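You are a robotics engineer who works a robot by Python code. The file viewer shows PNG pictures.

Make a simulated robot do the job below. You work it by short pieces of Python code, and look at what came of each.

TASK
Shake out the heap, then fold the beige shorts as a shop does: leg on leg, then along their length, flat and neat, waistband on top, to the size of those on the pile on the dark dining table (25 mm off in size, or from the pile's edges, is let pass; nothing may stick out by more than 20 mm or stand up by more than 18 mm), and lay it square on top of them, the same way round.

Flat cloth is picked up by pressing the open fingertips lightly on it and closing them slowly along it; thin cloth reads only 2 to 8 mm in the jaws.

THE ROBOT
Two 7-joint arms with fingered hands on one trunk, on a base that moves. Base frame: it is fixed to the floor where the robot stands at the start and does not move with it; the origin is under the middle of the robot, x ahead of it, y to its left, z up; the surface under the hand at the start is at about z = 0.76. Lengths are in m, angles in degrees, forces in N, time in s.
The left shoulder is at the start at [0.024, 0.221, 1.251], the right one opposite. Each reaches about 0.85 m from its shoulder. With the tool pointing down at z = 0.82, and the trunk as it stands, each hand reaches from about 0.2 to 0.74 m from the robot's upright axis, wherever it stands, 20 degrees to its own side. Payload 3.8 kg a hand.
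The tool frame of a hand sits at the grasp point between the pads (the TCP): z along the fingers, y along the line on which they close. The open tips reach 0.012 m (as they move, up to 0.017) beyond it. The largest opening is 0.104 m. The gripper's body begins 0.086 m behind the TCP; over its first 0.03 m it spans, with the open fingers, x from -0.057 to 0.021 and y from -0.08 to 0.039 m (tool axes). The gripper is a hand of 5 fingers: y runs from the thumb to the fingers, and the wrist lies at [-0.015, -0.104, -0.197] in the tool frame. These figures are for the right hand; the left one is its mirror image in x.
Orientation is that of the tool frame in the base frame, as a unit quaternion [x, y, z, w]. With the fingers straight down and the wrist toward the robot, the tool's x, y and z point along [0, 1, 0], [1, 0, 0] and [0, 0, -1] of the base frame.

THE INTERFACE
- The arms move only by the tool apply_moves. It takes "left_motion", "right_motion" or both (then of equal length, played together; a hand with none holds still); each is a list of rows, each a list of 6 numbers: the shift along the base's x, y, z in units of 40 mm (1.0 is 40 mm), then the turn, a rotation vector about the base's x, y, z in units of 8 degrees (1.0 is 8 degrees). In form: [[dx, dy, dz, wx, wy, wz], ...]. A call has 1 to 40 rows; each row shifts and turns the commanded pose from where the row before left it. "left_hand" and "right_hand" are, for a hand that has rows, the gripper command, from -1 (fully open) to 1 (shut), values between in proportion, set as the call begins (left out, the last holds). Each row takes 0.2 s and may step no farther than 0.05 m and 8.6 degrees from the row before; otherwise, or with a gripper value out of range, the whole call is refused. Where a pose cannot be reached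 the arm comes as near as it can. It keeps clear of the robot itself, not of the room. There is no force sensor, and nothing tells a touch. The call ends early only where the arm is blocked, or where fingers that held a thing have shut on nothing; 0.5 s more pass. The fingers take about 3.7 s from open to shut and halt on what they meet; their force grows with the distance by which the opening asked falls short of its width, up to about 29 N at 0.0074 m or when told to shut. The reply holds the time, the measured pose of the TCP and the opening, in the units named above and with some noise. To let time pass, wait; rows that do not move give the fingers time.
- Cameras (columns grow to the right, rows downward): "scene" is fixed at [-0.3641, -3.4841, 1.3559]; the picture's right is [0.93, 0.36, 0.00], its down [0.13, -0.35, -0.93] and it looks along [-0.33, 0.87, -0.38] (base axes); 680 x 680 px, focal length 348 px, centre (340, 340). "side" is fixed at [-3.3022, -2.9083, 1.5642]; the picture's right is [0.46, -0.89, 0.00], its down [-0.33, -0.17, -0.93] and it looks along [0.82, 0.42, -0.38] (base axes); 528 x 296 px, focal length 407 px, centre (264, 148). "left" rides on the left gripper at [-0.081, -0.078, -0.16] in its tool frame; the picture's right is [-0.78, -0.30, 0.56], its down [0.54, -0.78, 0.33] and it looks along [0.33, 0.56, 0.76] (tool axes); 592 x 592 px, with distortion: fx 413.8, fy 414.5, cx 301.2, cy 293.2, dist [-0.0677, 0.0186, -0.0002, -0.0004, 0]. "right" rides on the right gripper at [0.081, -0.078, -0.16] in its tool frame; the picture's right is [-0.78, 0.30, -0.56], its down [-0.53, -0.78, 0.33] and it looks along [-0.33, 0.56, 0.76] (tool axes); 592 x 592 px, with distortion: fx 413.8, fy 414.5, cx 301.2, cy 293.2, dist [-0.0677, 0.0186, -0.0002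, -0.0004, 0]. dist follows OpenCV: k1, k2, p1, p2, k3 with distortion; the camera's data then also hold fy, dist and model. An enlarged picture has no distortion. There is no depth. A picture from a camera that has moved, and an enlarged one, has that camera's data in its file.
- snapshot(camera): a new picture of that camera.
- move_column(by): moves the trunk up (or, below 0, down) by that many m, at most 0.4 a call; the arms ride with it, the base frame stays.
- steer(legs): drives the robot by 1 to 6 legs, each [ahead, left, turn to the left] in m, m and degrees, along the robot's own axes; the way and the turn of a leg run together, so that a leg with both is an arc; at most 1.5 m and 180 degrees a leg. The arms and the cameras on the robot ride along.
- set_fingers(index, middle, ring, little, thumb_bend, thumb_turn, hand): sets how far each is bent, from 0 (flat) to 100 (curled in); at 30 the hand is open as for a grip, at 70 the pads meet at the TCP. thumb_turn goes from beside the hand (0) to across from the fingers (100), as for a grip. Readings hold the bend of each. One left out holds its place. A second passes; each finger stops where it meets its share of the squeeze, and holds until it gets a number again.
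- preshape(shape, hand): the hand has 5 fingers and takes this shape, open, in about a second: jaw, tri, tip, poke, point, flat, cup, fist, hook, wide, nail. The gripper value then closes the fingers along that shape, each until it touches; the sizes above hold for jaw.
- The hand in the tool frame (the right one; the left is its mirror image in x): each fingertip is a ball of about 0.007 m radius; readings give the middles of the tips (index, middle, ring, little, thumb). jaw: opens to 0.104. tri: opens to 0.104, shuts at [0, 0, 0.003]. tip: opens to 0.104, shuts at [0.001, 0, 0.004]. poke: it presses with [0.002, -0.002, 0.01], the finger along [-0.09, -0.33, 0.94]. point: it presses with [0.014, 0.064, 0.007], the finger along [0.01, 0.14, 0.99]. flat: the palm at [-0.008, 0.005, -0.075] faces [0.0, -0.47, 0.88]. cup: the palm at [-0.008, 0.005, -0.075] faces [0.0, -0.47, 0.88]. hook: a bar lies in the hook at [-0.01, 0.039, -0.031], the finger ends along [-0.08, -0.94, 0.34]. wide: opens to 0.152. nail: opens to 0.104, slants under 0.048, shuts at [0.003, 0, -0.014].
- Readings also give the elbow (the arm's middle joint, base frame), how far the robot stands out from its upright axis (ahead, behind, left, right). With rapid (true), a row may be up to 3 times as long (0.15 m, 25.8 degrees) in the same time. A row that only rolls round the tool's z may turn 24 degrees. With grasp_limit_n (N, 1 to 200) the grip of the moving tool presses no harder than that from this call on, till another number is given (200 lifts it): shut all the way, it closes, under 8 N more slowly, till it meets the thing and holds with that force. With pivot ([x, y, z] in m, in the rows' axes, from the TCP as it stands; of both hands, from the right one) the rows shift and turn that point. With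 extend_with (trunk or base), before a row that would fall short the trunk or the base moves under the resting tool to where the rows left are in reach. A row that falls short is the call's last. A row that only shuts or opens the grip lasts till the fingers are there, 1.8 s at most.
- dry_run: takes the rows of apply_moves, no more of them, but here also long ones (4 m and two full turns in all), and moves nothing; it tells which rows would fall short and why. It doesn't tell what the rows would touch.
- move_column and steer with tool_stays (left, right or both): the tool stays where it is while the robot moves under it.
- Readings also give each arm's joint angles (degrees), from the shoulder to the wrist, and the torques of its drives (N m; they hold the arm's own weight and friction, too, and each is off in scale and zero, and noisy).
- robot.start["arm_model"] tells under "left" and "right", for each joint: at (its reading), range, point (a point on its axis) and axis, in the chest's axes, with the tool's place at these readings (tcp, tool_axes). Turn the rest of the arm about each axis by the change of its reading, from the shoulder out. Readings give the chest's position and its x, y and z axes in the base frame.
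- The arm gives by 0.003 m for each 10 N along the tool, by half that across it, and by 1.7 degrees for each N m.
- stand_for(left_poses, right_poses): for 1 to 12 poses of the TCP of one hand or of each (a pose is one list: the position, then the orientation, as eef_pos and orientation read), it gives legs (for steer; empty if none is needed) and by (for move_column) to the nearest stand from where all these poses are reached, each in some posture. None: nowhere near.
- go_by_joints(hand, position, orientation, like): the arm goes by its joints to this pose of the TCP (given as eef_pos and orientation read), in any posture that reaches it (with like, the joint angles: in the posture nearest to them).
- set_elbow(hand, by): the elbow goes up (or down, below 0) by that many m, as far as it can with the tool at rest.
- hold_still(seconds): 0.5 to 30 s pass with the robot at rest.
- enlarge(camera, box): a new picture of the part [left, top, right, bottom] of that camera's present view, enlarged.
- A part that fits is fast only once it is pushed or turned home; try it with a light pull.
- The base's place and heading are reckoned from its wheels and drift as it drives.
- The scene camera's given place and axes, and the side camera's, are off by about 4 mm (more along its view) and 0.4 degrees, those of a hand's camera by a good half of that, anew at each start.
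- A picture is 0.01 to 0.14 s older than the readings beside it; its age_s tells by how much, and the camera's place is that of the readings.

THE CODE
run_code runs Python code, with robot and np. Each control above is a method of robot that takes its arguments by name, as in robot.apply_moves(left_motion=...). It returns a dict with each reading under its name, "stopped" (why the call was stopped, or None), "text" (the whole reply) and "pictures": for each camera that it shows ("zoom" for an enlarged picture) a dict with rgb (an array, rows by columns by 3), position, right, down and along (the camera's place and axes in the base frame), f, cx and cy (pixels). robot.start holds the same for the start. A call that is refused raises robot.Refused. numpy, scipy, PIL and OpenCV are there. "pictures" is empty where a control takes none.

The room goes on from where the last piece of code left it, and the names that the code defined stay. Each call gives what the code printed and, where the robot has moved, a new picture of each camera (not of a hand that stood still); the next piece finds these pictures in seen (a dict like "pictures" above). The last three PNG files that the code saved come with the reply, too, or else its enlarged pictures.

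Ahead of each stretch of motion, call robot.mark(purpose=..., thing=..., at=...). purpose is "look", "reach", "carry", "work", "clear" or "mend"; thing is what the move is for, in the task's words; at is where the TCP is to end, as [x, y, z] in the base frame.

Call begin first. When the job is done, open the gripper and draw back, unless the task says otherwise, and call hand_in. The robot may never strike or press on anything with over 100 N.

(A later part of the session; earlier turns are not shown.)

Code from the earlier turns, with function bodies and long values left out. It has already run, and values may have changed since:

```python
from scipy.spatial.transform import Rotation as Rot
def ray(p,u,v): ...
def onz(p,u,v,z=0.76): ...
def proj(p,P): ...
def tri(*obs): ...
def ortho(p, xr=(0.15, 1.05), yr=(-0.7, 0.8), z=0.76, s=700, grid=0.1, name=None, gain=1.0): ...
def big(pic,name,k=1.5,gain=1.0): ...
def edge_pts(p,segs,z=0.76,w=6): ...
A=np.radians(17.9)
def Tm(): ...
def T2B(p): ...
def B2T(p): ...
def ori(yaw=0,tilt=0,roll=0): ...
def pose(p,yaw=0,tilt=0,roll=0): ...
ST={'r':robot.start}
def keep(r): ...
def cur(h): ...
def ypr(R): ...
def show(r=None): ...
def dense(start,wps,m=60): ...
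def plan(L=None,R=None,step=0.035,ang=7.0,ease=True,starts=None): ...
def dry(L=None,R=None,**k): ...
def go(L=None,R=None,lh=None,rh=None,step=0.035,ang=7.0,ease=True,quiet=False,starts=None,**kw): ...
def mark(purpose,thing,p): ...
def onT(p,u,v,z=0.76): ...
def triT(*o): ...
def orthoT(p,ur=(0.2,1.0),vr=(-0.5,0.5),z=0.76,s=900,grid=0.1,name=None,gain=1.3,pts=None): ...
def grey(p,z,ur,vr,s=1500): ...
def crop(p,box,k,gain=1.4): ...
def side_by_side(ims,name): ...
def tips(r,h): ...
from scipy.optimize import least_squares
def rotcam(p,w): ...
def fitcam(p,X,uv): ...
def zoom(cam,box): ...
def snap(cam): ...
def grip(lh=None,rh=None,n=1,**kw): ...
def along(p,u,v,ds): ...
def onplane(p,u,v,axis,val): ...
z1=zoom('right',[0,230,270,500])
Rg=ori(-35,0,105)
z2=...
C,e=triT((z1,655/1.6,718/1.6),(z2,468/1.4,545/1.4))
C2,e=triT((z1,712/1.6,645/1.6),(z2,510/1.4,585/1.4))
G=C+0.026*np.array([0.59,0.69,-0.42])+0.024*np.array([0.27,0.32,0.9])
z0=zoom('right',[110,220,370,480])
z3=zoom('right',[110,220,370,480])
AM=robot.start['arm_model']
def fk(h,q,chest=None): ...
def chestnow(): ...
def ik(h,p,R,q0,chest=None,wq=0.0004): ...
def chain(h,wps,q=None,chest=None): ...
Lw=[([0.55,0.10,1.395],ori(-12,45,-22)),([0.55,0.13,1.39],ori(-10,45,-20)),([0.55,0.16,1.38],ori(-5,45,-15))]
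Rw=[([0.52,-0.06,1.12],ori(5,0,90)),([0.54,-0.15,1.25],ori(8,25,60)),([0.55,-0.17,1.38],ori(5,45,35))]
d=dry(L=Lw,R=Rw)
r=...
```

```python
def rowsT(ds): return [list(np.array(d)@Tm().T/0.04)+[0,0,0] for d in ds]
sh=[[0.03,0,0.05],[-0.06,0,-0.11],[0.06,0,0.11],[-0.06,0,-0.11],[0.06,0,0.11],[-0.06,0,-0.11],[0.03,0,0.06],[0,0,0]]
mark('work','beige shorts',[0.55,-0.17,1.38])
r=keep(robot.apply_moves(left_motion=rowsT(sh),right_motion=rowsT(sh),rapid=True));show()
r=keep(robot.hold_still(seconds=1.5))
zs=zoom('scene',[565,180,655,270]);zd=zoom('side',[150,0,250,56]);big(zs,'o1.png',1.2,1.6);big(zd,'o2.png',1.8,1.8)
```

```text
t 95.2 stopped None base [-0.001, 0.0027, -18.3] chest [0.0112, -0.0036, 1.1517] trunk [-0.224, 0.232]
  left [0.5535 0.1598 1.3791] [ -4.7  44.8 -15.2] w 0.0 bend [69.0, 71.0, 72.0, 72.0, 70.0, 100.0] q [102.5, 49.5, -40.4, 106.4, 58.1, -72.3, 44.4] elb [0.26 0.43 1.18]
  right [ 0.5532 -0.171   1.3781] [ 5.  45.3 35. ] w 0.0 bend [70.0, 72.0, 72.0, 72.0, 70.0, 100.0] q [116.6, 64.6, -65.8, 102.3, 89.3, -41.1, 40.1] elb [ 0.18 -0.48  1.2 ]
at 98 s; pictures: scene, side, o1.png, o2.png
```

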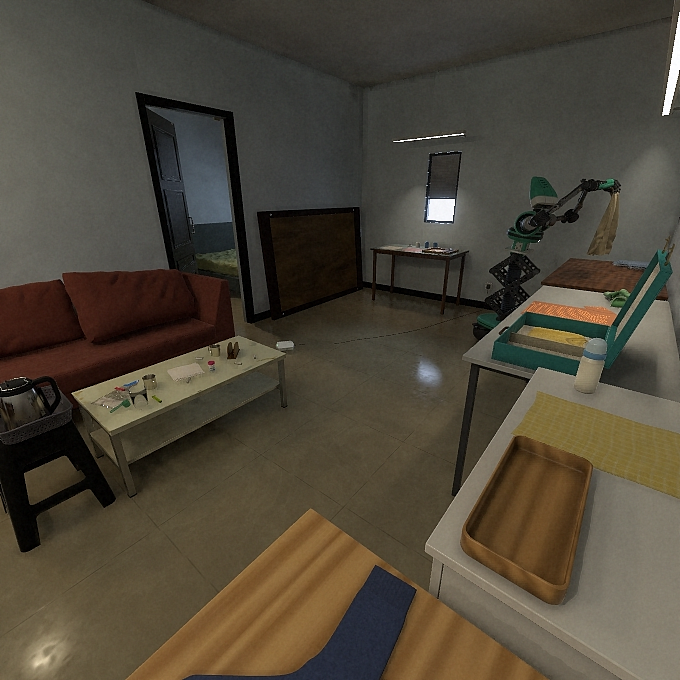

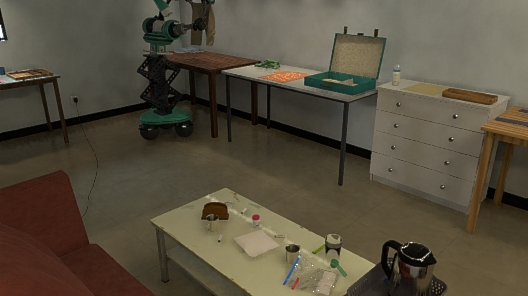

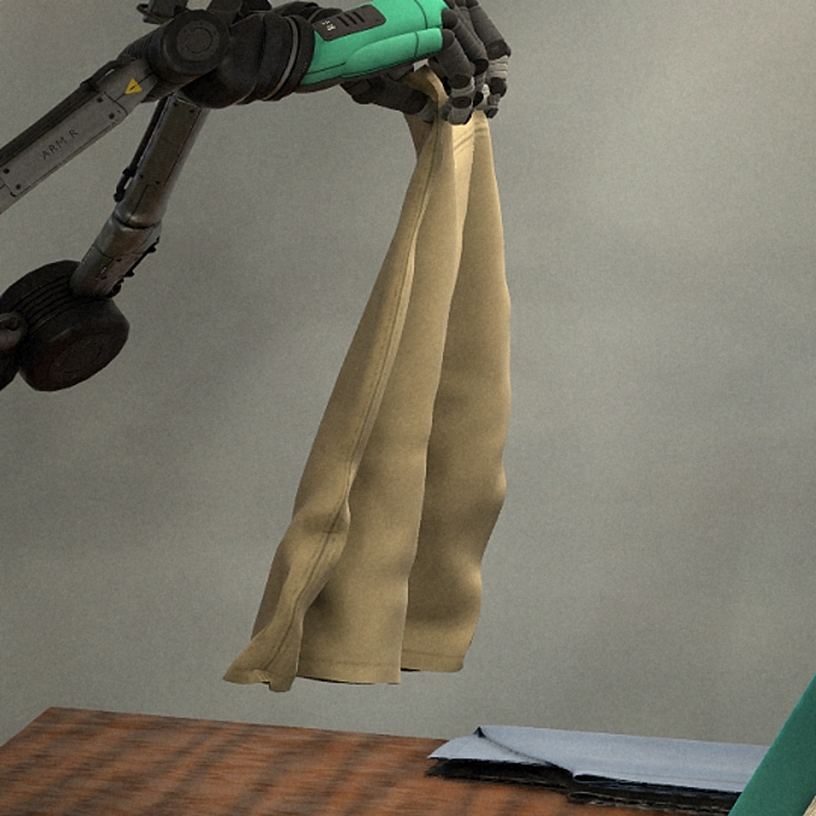

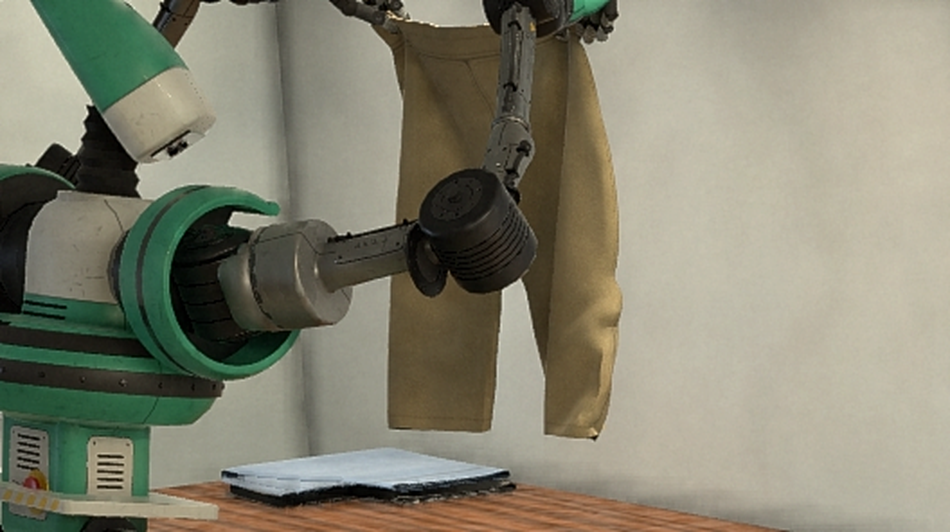

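```python
zs=zoom('scene',[584,228,618,262]);zd=zoom('side',[188,24,228,47])
side_by_side([crop(zs,(0,0,680,680),1,1.6).resize((560,560)),crop(zd,(0,0,400,296),2,1.9)],'o1.png')
def chest_at(beta,base=(0,0),dz=0.0):
    # rough chest pose (table frame) for a base heading beta (deg, rel. to table) and trunk moved by dz from z=1.151
    pitch=8.2-dz*54;fw=0.0116-dz*0.27
    Rz=Rot.from_euler('z',beta,degrees=True).as_matrix()
    return np.array([base[0],base[1],1.151+dz])+Rz@np.array([fw,0,0]),Rz@Rot.from_euler('y',pitch,degrees=True).as_matrix()
for beta in(-25,-40):
    print('beta',beta);ch=chest_at(beta,(0.02,0))
    vs=-0.36 if beta==-25 else -0.45
    chain('left',[([0.71,vs,1.30],ori(-65,45,5)),([0.71,vs+0.1,1.1],ori(-70,45,5)),([0.71,vs+0.2,0.92],ori(-70,45,5)),([0.71,vs+0.29,0.79],ori(-70,45,5))],chest=ch)
    chain('right',[([0.38,vs,1.30],ori(-50,45,50)),([0.38,vs+0.1,1.1],ori(-45,45,45)),([0.38,vs+0.2,0.92],ori(-45,40,40)),([0.38,vs+0.29,0.79],ori(-45,40,40))],chest=ch)
```

```text
beta -25
l [ 0.71 -0.36  1.3 ] q [108.  -1. -42.  30.  69. -40. -20.] err 0.000 0.1 elb [0.41 0.04 1.22] wr [ 0.62 -0.17  1.37]
l [ 0.71 -0.26  1.1 ] q [ 71.  26. -40.  74.  75. -35. -23.] err 0.000 0.0 elb [0.43 0.17 1.04] wr [ 0.63 -0.06  1.17]
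l [ 0.71 -0.16  0.92] q [ 42.  30. -24.  78.  94. -33. -59.] err 0.000 0.0 elb [0.37 0.23 0.95] wr [0.63 0.04 0.99]
l [ 0.71 -0.07  0.79] q [ 31.  25.  -8.  64. 109. -45. -92.] err 0.000 0.0 elb [0.33 0.23 0.91] wr [0.63 0.13 0.86]
r [ 0.38 -0.36  1.3 ] q [110.  83. -65. 139.  44. -52.  97.] err 0.000 0.0 elb [-0.1  -0.51  1.17] wr [ 0.16 -0.34  1.31]
r [ 0.38 -0.26  1.1 ] q [ 67.  69. -73. 142. -24. -50. 125.] err 0.062 8.4 elb [-0.03 -0.51  1.09] wr [ 0.22 -0.29  1.08]
r [ 0.38 -0.16  0.92] q [ 46.  42. -92. 139. -48. -84. 114.] err 0.000 0.0 elb [ 0.03 -0.44  0.96] wr [ 0.16 -0.14  0.96]
r [ 0.38 -0.07  0.79] q [  37.   22. -101.  110.  -61.  -87.  126.] err 0.000 0.0 elb [ 0.06 -0.35  0.9 ] wr [ 0.16 -0.05  0.83]
beta -40
l [ 0.71 -0.45  1.3 ] q [108.   9. -47.  31.  62. -38. -11.] err 0.000 0.1 elb [ 0.43 -0.03  1.22] wr [ 0.62 -0.26  1.37]
l [ 0.71 -0.35  1.1 ] q [ 73.  39. -45.  78.  64. -29.  -4.] err 0.000 0.0 elb [0.48 0.12 1.06] wr [ 0.63 -0.15  1.17]
l [ 0.71 -0.25  0.92] q [ 38.  46. -28.  85.  91. -17. -43.] err 0.000 0.0 elb [0.43 0.21 0.97] wr [ 0.63 -0.05  0.99]
l [ 0.71 -0.16  0.79] q [ 18.  30.  -1.  74. 111. -33. -88.] err 0.000 0.0 elb [0.35 0.2  0.9 ] wr [0.63 0.04 0.86]
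r [ 0.38 -0.45  1.3 ] q [ 97.  64. -60. 118.  48. -36.  81.] err 0.000 0.0 elb [-0.13 -0.49  1.16] wr [ 0.16 -0.43  1.31]
r [ 0.38 -0.35  1.1 ] q [ 63.  63. -61. 138.  -3. -42. 107.] err 0.000 0.0 elb [-0.14 -0.48  1.07] wr [ 0.16 -0.34  1.12]
r [ 0.38 -0.25  0.92] q [ 43.  45. -77. 132. -39. -56. 112.] err 0.000 0.0 elb [-0.1  -0.43  0.96] wr [ 0.16 -0.23  0.96]
r [ 0.38 -0.16  0.79] q [ 33.  29. -90. 110. -64. -60. 125.] err 0.000 0.0 elb [-0.07 -0.36  0.9 ] wr [ 0.16 -0.14  0.83]
at 102 s; pictures: o1.png
```

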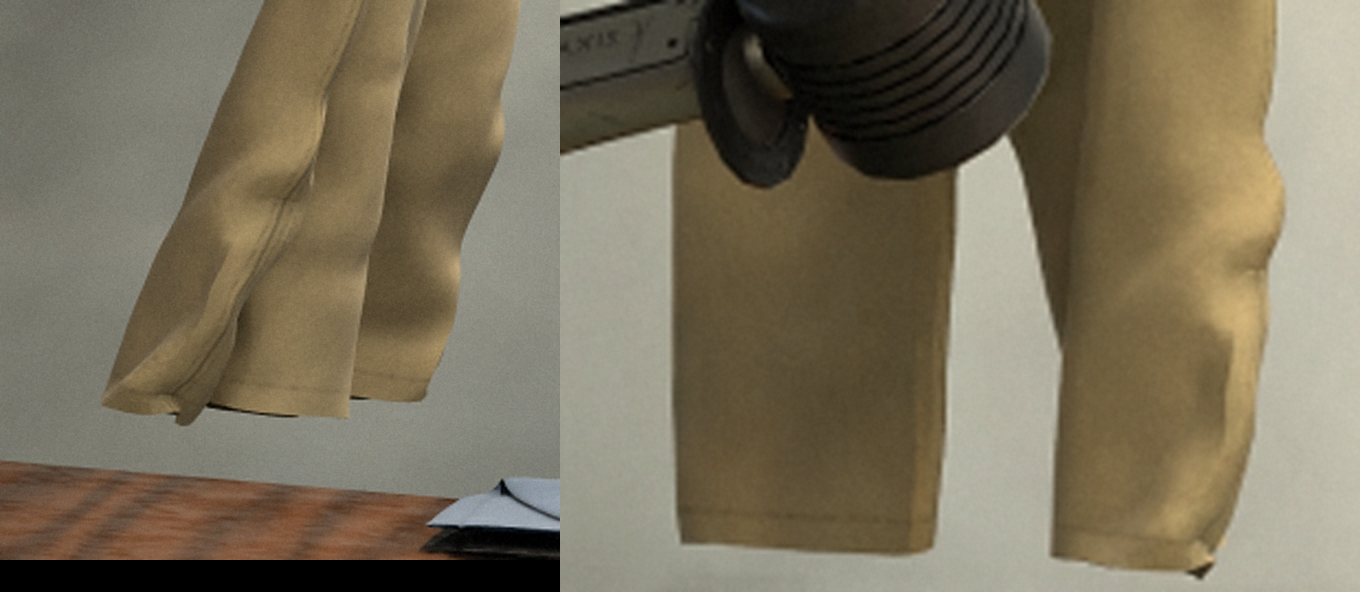

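```python
def basepose():
    x,y,h=ST['r']['robot x, y, heading'];p=B2T([x,y,0]);return p[0],p[1],h+np.degrees(A)
def drive(u,v,beta,**kw):
    # one leg to (u,v,beta) in the table frame; arc legs are solved for exactly
    u0,v0,b0=basepose();d=np.array([u-u0,v-v0]);b=np.radians(b0);th=np.radians(beta-b0)
    loc=np.array([[np.cos(b),np.sin(b)],[-np.sin(b),np.cos(b)]])@d
    if abs(th)>1e-3:
        V=np.array([[np.sin(th),-(1-np.cos(th))],[1-np.cos(th),np.sin(th)]])/th;loc=np.linalg.solve(V,loc)
    r=keep(robot.steer(legs=[[float(loc[0]),float(loc[1]),float(np.degrees(th))]],**kw));print('base',np.round(basepose(),3),r['stopped']);return r
mark('carry','beige shorts',[0.38,-0.40,1.30])
r=drive(0.0,0.04,-40);show()
Lw=[([0.64,-0.27,1.35],ori(-55,45,-5)),([0.71,-0.39,1.30],ori(-65,45,5))]
Rw=[([0.345,-0.42,1.35],ori(-42,45,42)),([0.38,-0.39,1.30],ori(-50,45,50))]
d=dry(L=Lw+[([0.71,-0.32,1.20],ori(-68,45,5))],R=Rw+[([0.38,-0.32,1.20],ori(-48,45,48))])
```

```text
base [ 2.00e-03  3.60e-02 -4.05e+01] None
t 104.7 stopped None base [0.0132, 0.0337, -58.4] chest [0.0197, 0.0252, 1.152] trunk [-0.224, 0.232]
  left [ 0.5278 -0.1965  1.3796] [-44.8  44.8 -15.2] w 0.0 bend [69.0, 72.0, 72.0, 72.0, 70.0, 100.0] q [102.5, 49.5, -40.4, 106.4, 58.1, -72.3, 44.4] elb [0.47 0.2  1.18]
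  right [ 0.3149 -0.4498  1.3783] [-34.9  45.3  34.8] w 0.0 bend [69.0, 72.0, 72.0, 72.0, 70.0, 100.0] q [116.6, 64.6, -65.8, 102.3, 89.3, -41.0, 40.1] elb [-0.16 -0.44  1.2 ]
dry 13 every row is in reach
left fingertips at the last pose, as now bent (base frame): [[0.57, -0.528, 1.2], [0.588, -0.522, 1.199], [0.603, -0.517, 1.203], [0.617, -0.507, 1.214], [0.575, -0.516, 1.192]]
right fingertips at the last pose, as now bent (base frame): [[0.271, -0.417, 1.205], [0.261, -0.428, 1.192], [0.252, -0.438, 1.186], [0.236, -0.449, 1.185], [0.264, -0.413, 1.194]]
at 105 s; pictures: scene, right, left, side
```

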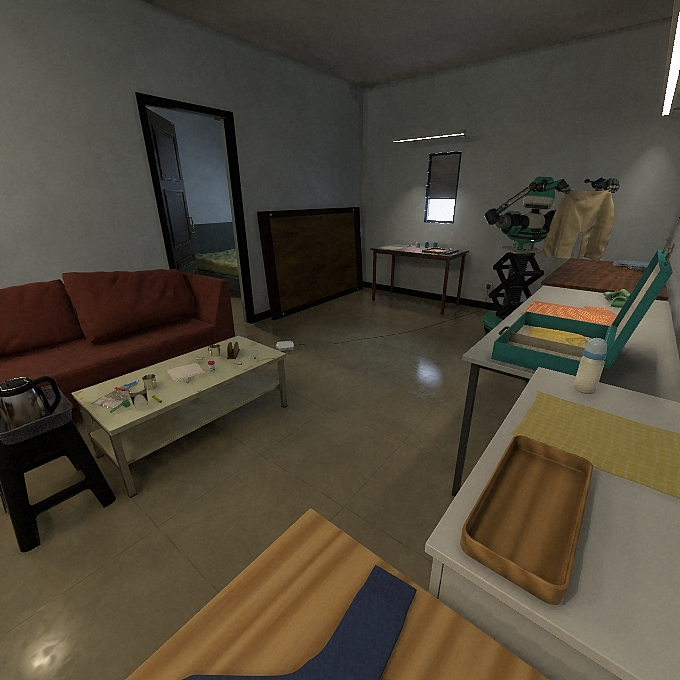

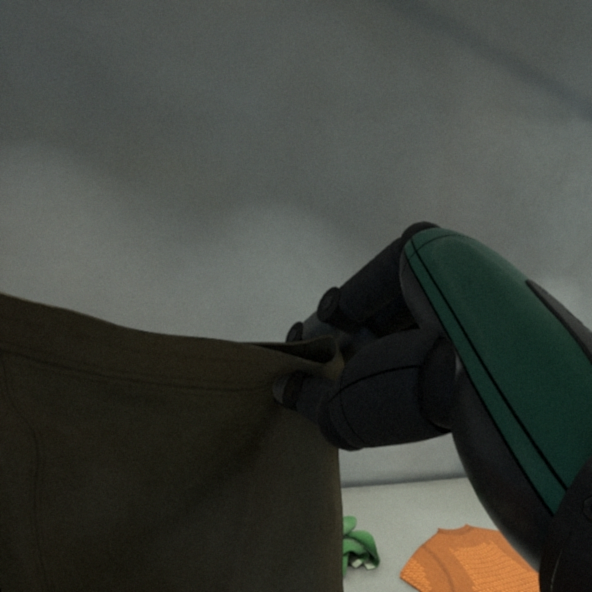

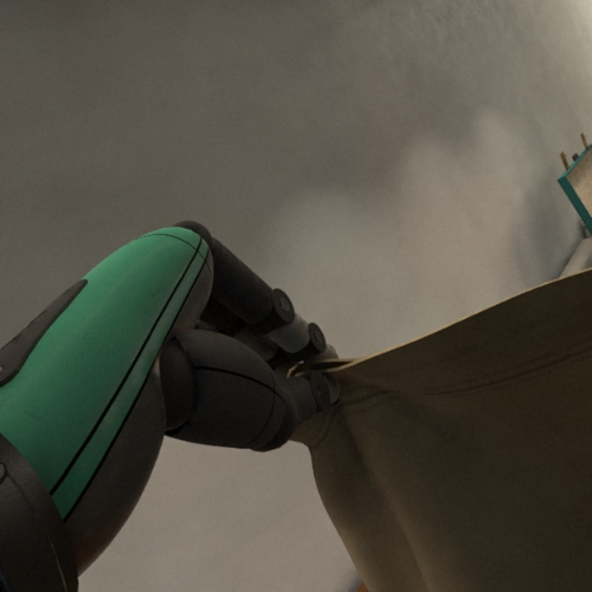

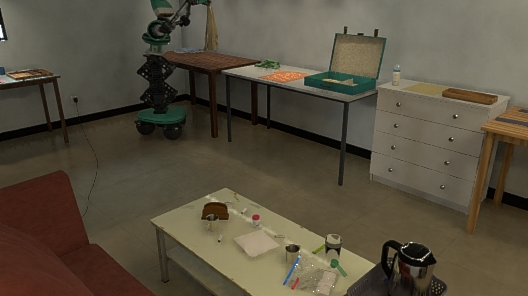

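```python
mark('carry','beige shorts',[0.38,-0.39,1.31])
Lw=[([0.64,-0.27,1.35],ori(-55,45,-5)),([0.712,-0.39,1.31],ori(-65,45,5))]
Rw=[([0.345,-0.42,1.35],ori(-42,45,42)),([0.38,-0.39,1.31],ori(-50,45,50))]
r=go(L=Lw,R=Rw,step=0.025)
zs=zoom('scene',[535,185,645,295]);big(zs,'o1.png',1.3,1.6)
```

```text
t 108.9 stopped None base [0.0132, 0.0337, -58.4] chest [0.0199, 0.0246, 1.1508] trunk [-0.224, 0.232]
  left [ 0.7104 -0.3913  1.31  ] [-65.   44.9   4.5] w 0.0 bend [68.0, 72.0, 72.0, 72.0, 70.0, 100.0] q [109.9, 11.4, -46.6, 28.7, 67.4, -39.8, -15.9] elb [0.42 0.02 1.22]
  right [ 0.3821 -0.3897  1.3089] [-50.2  45.3  50.1] w 0.0 bend [68.0, 72.0, 72.0, 72.0, 70.0, 100.0] q [106.4, 59.6, -68.7, 116.9, 43.3, -37.5, 89.0] elb [-0.13 -0.45  1.18]
at 109 s; pictures: scene, right, left, side, o1.png
```

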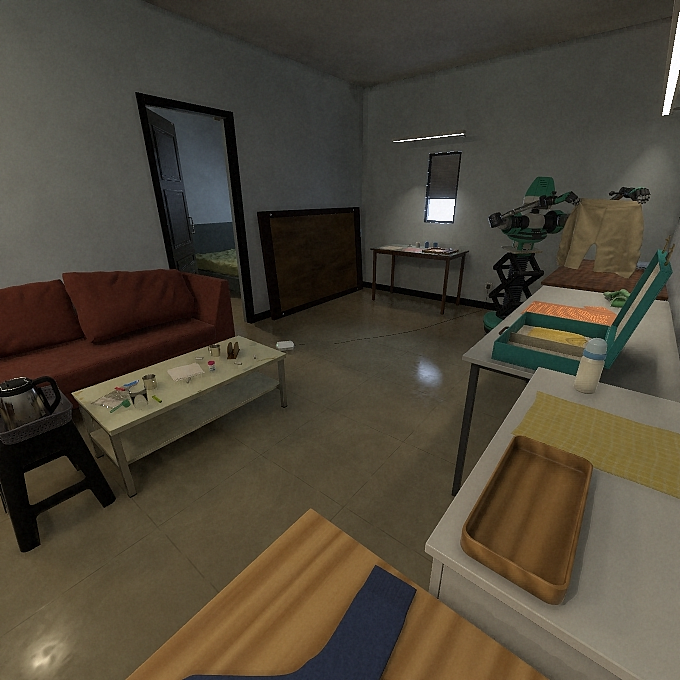

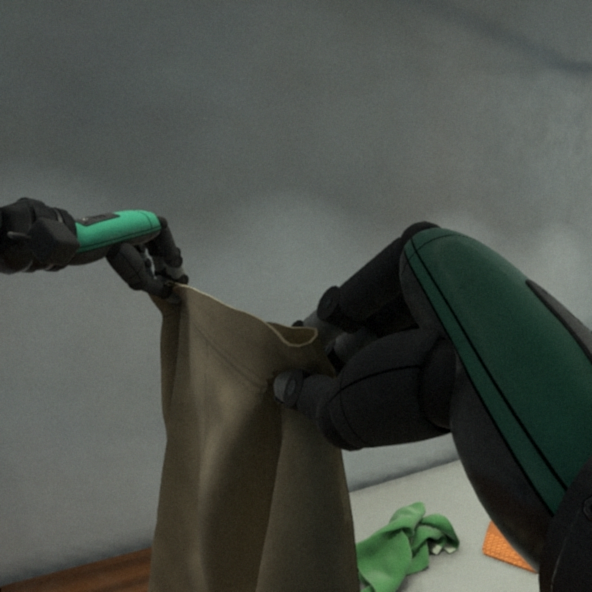

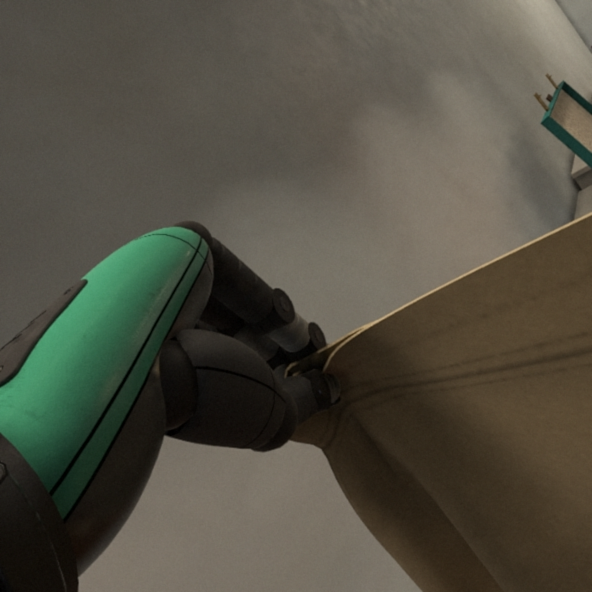

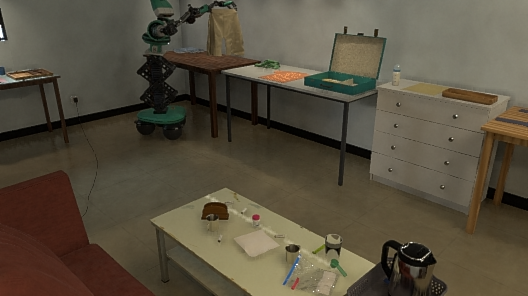

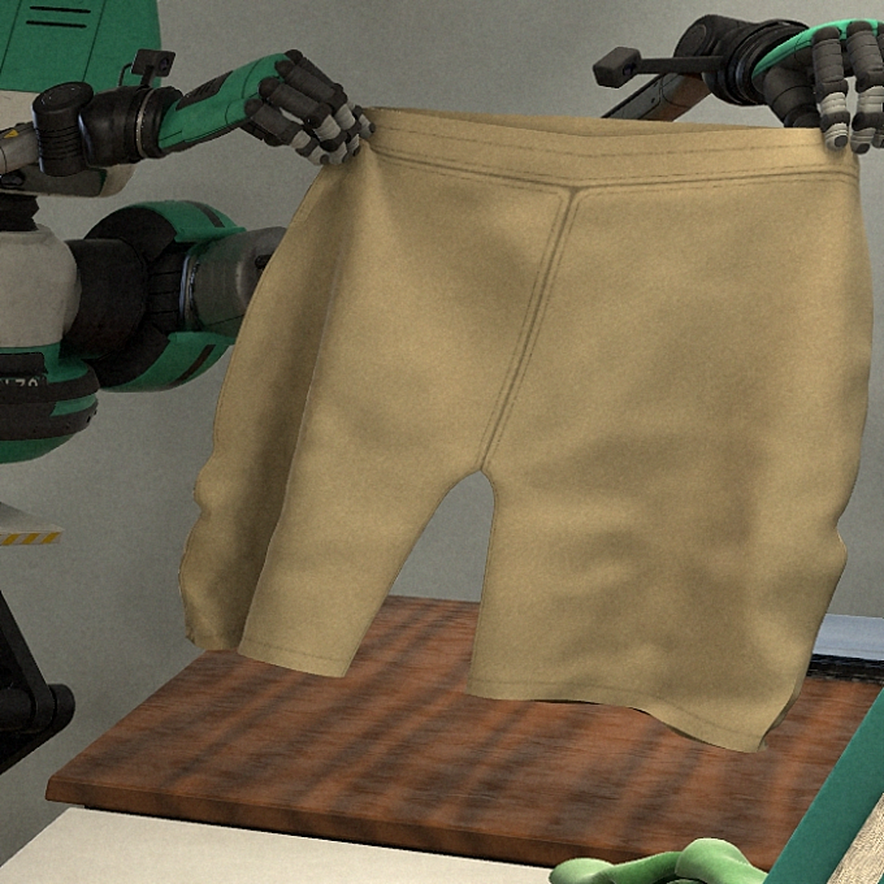

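```python
Lw=[([0.714,-0.38,1.295],ori(-75,45,0))]
Rw=[([0.378,-0.38,1.295],ori(-92,40,68))]
chain('right',Rw);chain('left',Lw)
d=dry(L=Lw,R=Rw)
if 'every row' in d['text']:
    mark('carry','beige shorts',Rw[0][0])
    r=go(L=Lw,R=Rw,step=0.025)
    zs=zoom('scene',[535,185,645,295]);big(zs,'o1.png',1.2,1.6)
```

```text
r [ 0.38 -0.38  1.3 ] q [104.  45. -71. 126.   9. -85. 121.] err 0.000 0.0 elb [-0.05 -0.45  1.18] wr [ 0.19 -0.26  1.27]
l [ 0.71 -0.38  1.3 ] q [113.   8. -31.  11.  84. -47. -47.] err 0.006 1.5 elb [0.41 0.01 1.24] wr [ 0.66 -0.17  1.36]
dry 6 every row is in reach
left fingertips at the last pose, as now bent (base frame): [[0.556, -0.584, 1.295], [0.574, -0.581, 1.293], [0.59, -0.579, 1.296], [0.607, -0.572, 1.307], [0.562, -0.574, 1.288]]
right fingertips at the last pose, as now bent (base frame): [[0.247, -0.478, 1.303], [0.237, -0.481, 1.286], [0.226, -0.485, 1.276], [0.207, -0.487, 1.27], [0.245, -0.47, 1.291]]
t 114.3 stopped None base [0.0131, 0.0337, -58.4] chest [0.0192, 0.0253, 1.1529] trunk [-0.224, 0.232]
  left [ 0.7108 -0.3828  1.2959] [-72.6  45.2   2.1] w 0.0 bend [68.0, 72.0, 72.0, 72.0, 70.0, 100.0] q [113.9, 6.9, -35.5, 10.1, 83.5, -44.3, -44.6] elb [0.4  0.01 1.25]
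  right [ 0.377 -0.38   1.295] [-92.   40.   68.2] w 0.0 bend [68.0, 72.0, 72.0, 72.0, 70.0, 100.0] q [101.6, 44.4, -69.6, 126.3, 8.0, -84.9, 120.1] elb [-0.05 -0.45  1.17]
at 115 s; pictures: scene, right, left, side, o1.png
```

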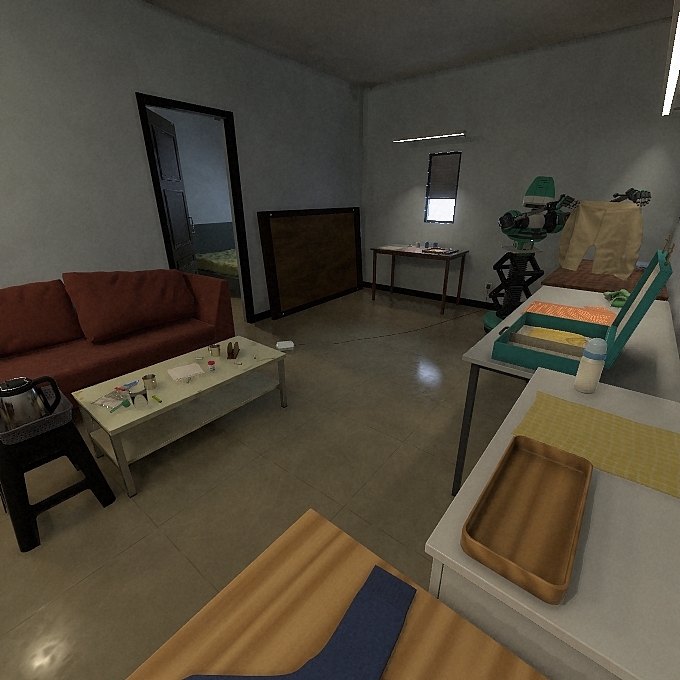

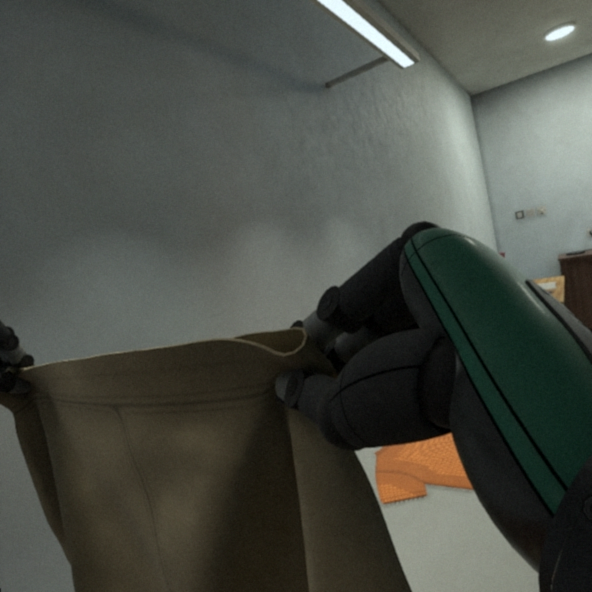

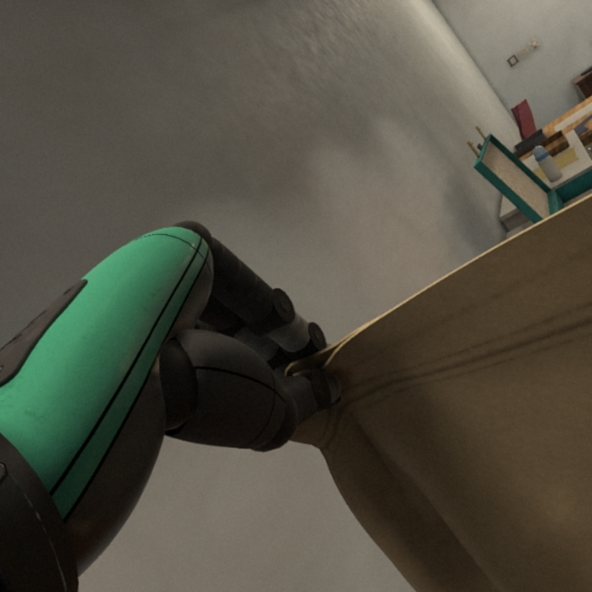

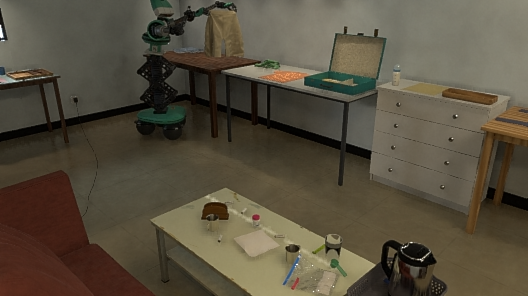

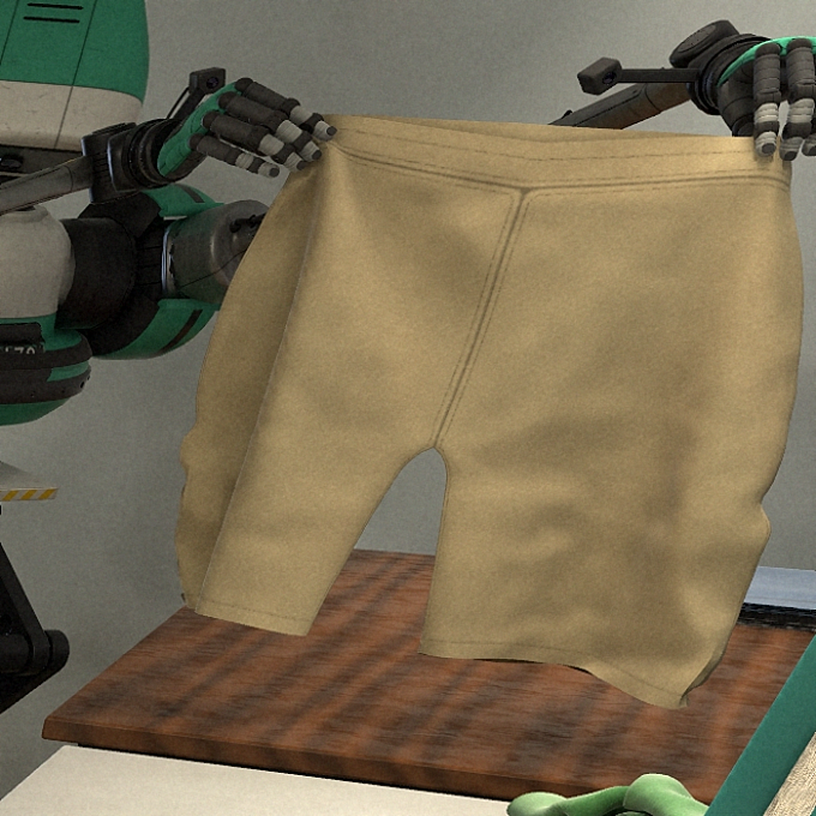

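```python
Lw=[([0.665,-0.39,1.28],ori(-72,45,0)),([0.70,-0.34,1.23],ori(-72,45,0)),([0.716,-0.27,1.17],ori(-72,45,0))]
Rw=[([0.331,-0.39,1.28],ori(-85,40,62)),([0.366,-0.34,1.23],ori(-78,40,58)),([0.382,-0.27,1.17],ori(-68,40,55))]
chain('right',Rw)
d=dry(L=Lw,R=Rw)
if 'every row' in d['text']:
    mark('carry','beige shorts',Rw[-1][0])
    r=go(L=Lw,R=Rw,step=0.02)
    zs=zoom('scene',[535,200,645,310]);big(zs,'o1.png',1.2,1.6)
    zd=zoom('side',[170,10,270,76]);big(zd,'o2.png',1.6,1.6)
```

```text
r [ 0.33 -0.39  1.28] q [101.  57. -66. 135.  17. -79. 117.] err 0.000 0.0 elb [-0.12 -0.46  1.17] wr [ 0.14 -0.28  1.27]
r [ 0.37 -0.34  1.23] q [ 98.  49. -72. 135.  11. -82. 119.] err 0.000 0.0 elb [-0.07 -0.46  1.16] wr [ 0.17 -0.24  1.23]
r [ 0.38 -0.27  1.17] q [ 93.  42. -79. 138.   3. -82. 121.] err 0.000 0.0 elb [-0.04 -0.45  1.13] wr [ 0.17 -0.2   1.18]
dry 8 every row is in reach
left fingertips at the last pose, as now bent (base frame): [[0.592, -0.48, 1.172], [0.61, -0.476, 1.169], [0.626, -0.474, 1.172], [0.642, -0.466, 1.183], [0.597, -0.471, 1.164]]
right fingertips at the last pose, as now bent (base frame): [[0.287, -0.373, 1.177], [0.276, -0.378, 1.161], [0.264, -0.386, 1.154], [0.246, -0.392, 1.151], [0.28, -0.367, 1.166]]
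t 121.6 stopped None base [0.0132, 0.0337, -58.4] chest [0.0195, 0.025, 1.1512] trunk [-0.224, 0.232]
  left [ 0.7169 -0.2703  1.1712] [-71.7  45.   -0.3] w 0.0 bend [68.0, 72.0, 72.0, 72.0, 70.0, 100.0] q [77.4, 39.9, -34.7, 69.8, 84.7, -42.5, -24.1] elb [0.47 0.16 1.08]
  right [ 0.3833 -0.2699  1.1706] [-68.4  39.9  55.2] w 0.0 bend [68.0, 72.0, 72.0, 72.0, 70.0, 100.0] q [93.2, 41.9, -78.3, 138.2, 2.7, -82.6, 120.9] elb [-0.04 -0.45  1.13]
at 122 s; pictures: scene, right, left, side, o1.png, o2.png
```

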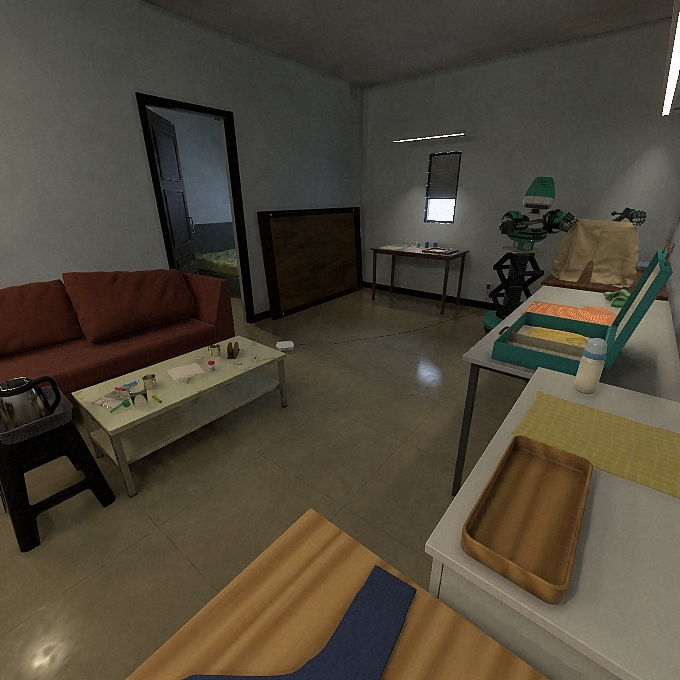

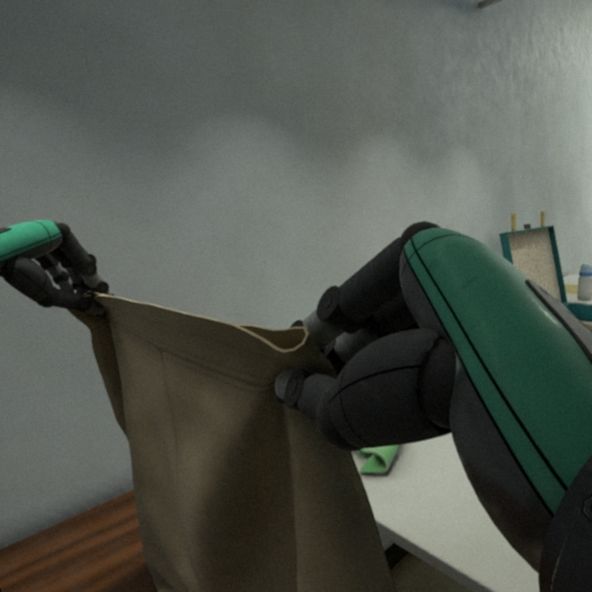

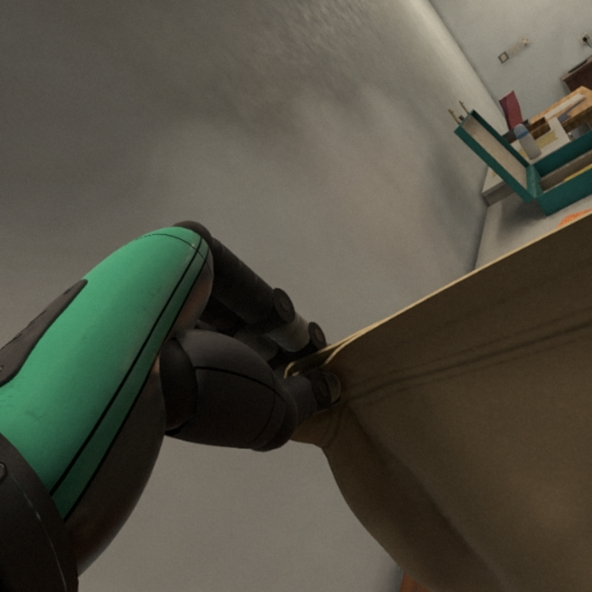

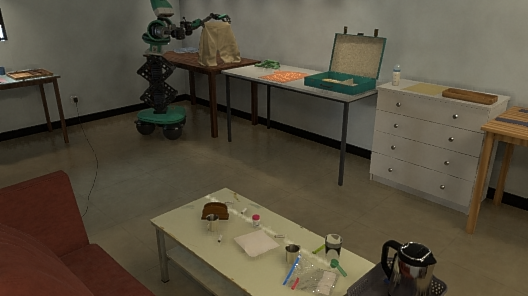

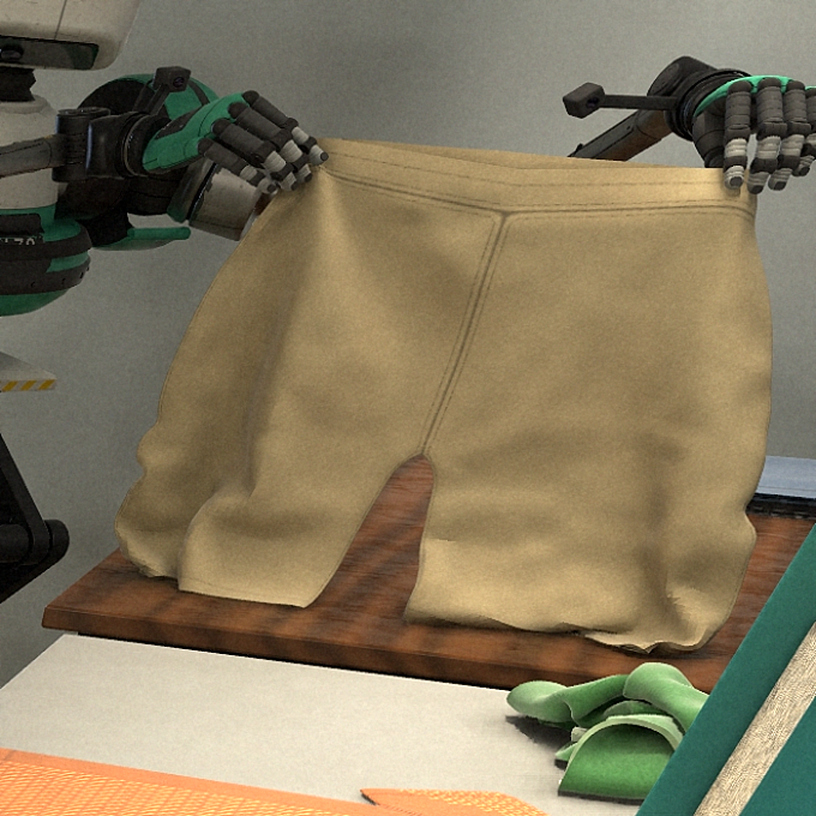

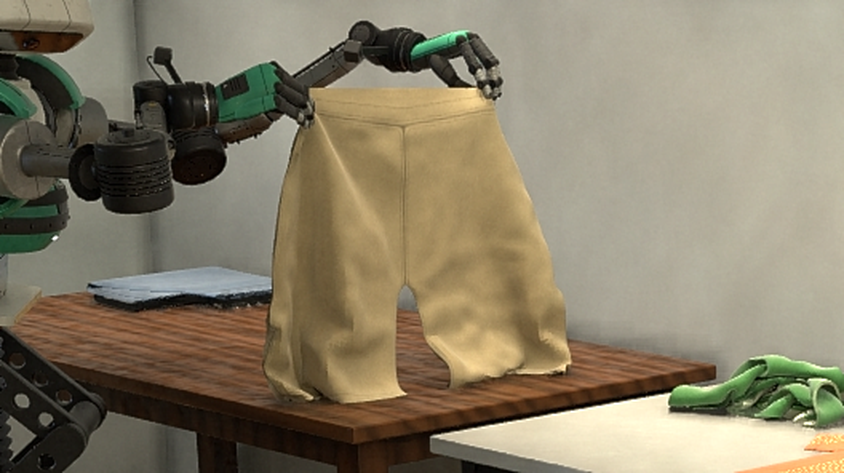

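```python
mark('carry','beige shorts',[0.38,-0.05,1.17])
r=drive(0.0,0.26,-40.5);show()
zs=zoom('scene',[535,200,645,310]);big(zs,'o1.png',1.2,1.6)
zd=zoom('side',[150,10,250,76]);big(zd,'o2.png',1.6,1.6)
```

```text
base [-4.00e-03  2.62e-01 -4.05e+01] None
t 124.9 stopped None base [0.0767, 0.2503, -58.4] chest [0.0853, 0.242, 1.1513] trunk [-0.224, 0.232]
  left [ 0.7142 -0.0398  1.1719] [-71.6  45.   -0.3] w 0.0 bend [68.0, 72.0, 72.0, 72.0, 70.0, 100.0] q [77.5, 39.9, -34.7, 69.9, 84.7, -42.6, -24.1] elb [0.47 0.38 1.09]
  right [ 0.3804 -0.0414  1.1703] [-67.9  40.   55.2] w 0.0 bend [68.0, 72.0, 72.0, 72.0, 70.0, 100.0] q [93.1, 42.0, -78.3, 138.2, 2.6, -82.4, 121.0] elb [-0.04 -0.22  1.13]
at 126 s; pictures: scene, right, left, side, o1.png, o2.png
```

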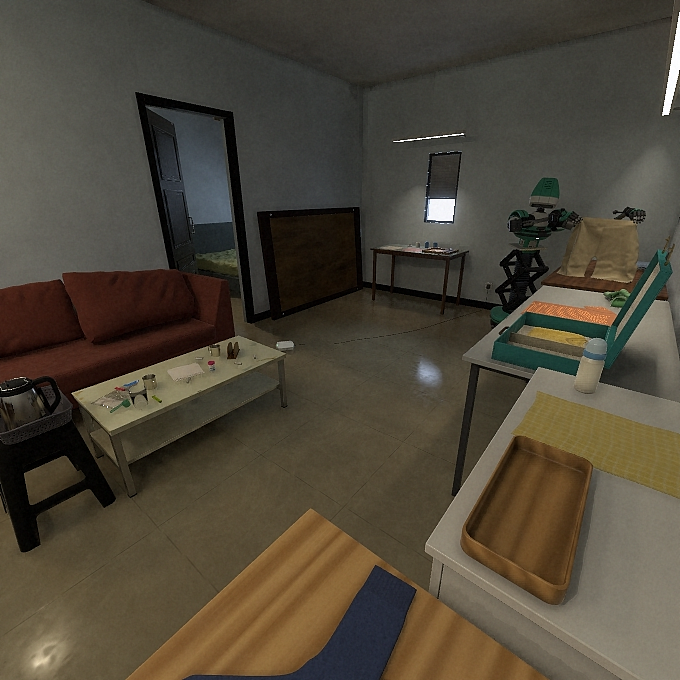

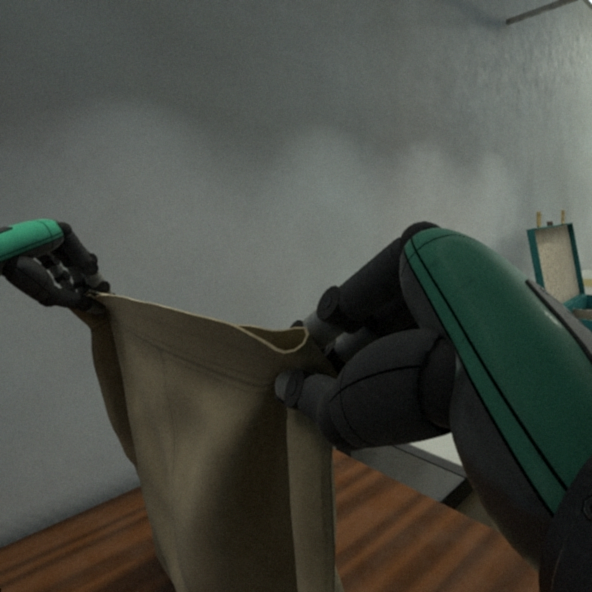

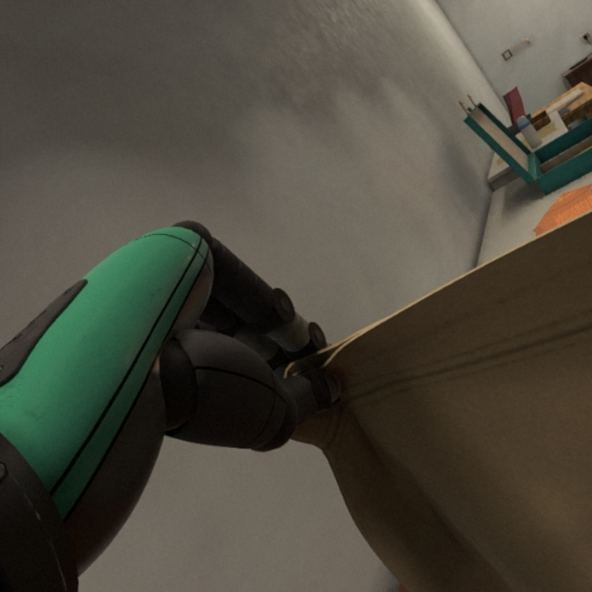

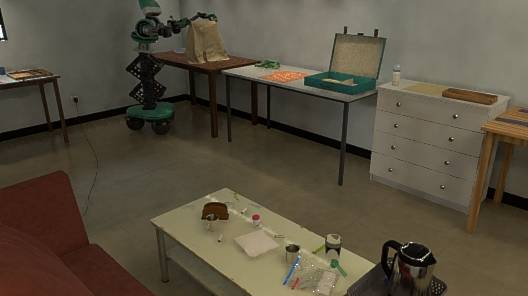

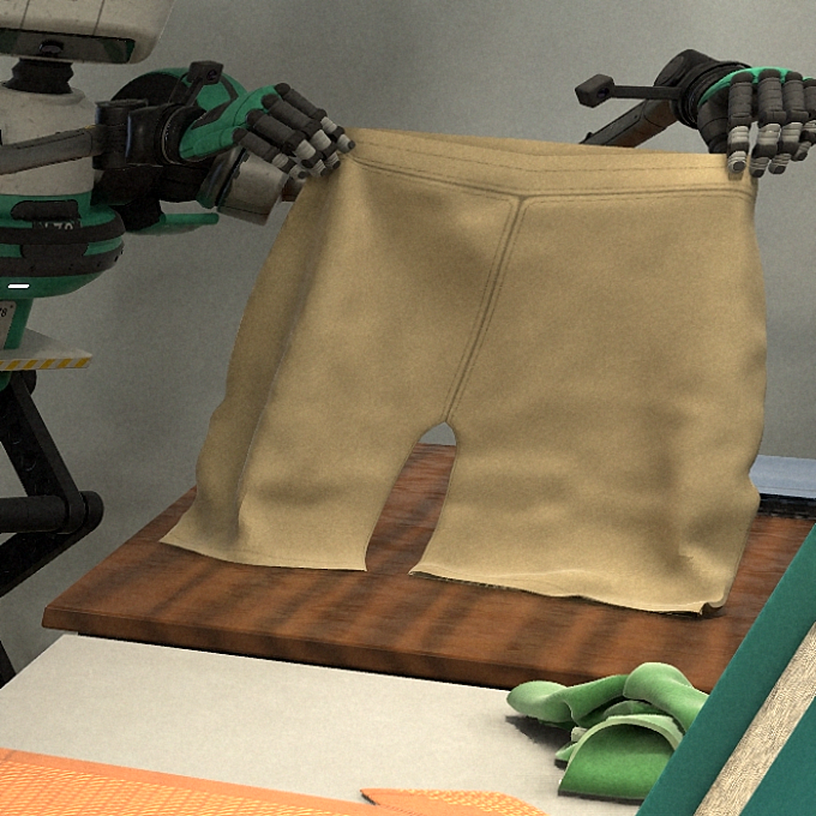

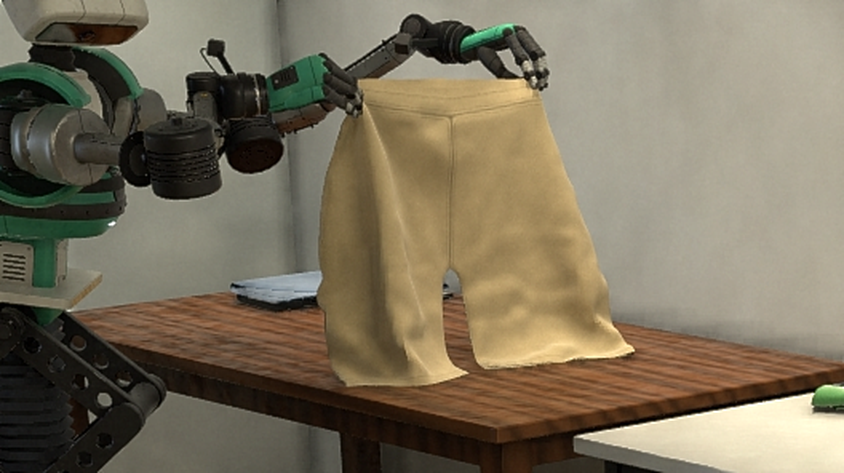

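```python
mark('carry','beige shorts',[0.385,0.28,0.795])
r=drive(0.0,0.40,-40.5,tool_stays='both');show()
Lw=[([0.715,0.08,1.02],ori(-72,45,0)),([0.715,0.20,0.88],ori(-72,45,0)),([0.715,0.28,0.795],ori(-72,42,0))]
Rw=[([0.382,0.08,1.02],ori(-58,40,48)),([0.382,0.20,0.88],ori(-52,38,42)),([0.382,0.28,0.795],ori(-50,36,38))]
chain('right',Rw);chain('left',Lw)
d=dry(L=Lw,R=Rw)
```

```text
base [ 6.00e-03  3.99e-01 -4.07e+01] None
t 130.6 stopped None base [0.1285, 0.3782, -58.6] chest [0.1332, 0.3702, 1.1522] trunk [-0.225, 0.232]
  left [ 0.7148 -0.045   1.1714] [-71.7  44.9  -0.2] w 0.0 bend [68.0, 72.0, 72.0, 72.0, 70.0, 100.0] q [92.9, 13.3, -37.1, 32.9, 82.6, -36.8, -38.6] elb [0.44 0.38 1.14]
  right [ 0.3827 -0.0444  1.1699] [-68.2  40.   55.2] w 0.0 bend [68.0, 72.0, 72.0, 72.0, 70.0, 100.0] q [89.4, 61.2, -74.5, 128.7, 5.3, -53.6, 119.8] elb [-0.13 -0.09  1.13]
r [0.38 0.08 1.02] q [ 74.  50. -88. 135. -22. -66. 125.] err 0.000 0.0 elb [-0.09 -0.08  1.06] wr [0.17 0.13 1.05]
r [0.38 0.2  0.88] q [  59.   29. -101.  123.  -41.  -78.  126.] err 0.000 0.0 elb [-0.02 -0.02  0.97] wr [0.17 0.24 0.92]
r [0.38 0.28 0.8 ] q [  50.   14. -107.  106.  -46.  -82.  128.] err 0.000 0.0 elb [0.01 0.05 0.92] wr [0.17 0.32 0.85]
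l [0.72 0.08 1.02] q [ 59.  36. -30.  71.  89. -32. -40.] err 0.000 0.0 elb [0.45 0.52 1.01] wr [0.66 0.29 1.09]
l [0.72 0.2  0.88] q [ 31.  36.  -7.  73. 106. -38. -71.] err 0.000 0.0 elb [0.39 0.59 0.94] wr [0.66 0.41 0.95]
l [0.72 0.28 0.8 ] q [ 23.  35.   2.  66. 113. -47. -86.] err 0.000 0.0 elb [0.36 0.61 0.92] wr [0.66 0.48 0.87]
dry 16 every row is in reach
left fingertips at the last pose, as now bent (base frame): [[0.758, 0.042, 0.796], [0.776, 0.047, 0.793], [0.792, 0.049, 0.796], [0.808, 0.056, 0.807], [0.763, 0.053, 0.789]]
right fingertips at the last pose, as now bent (base frame): [[0.458, 0.151, 0.799], [0.444, 0.144, 0.787], [0.432, 0.135, 0.782], [0.415, 0.126, 0.783], [0.448, 0.156, 0.79]]
at 131 s; pictures: scene, left, side
```

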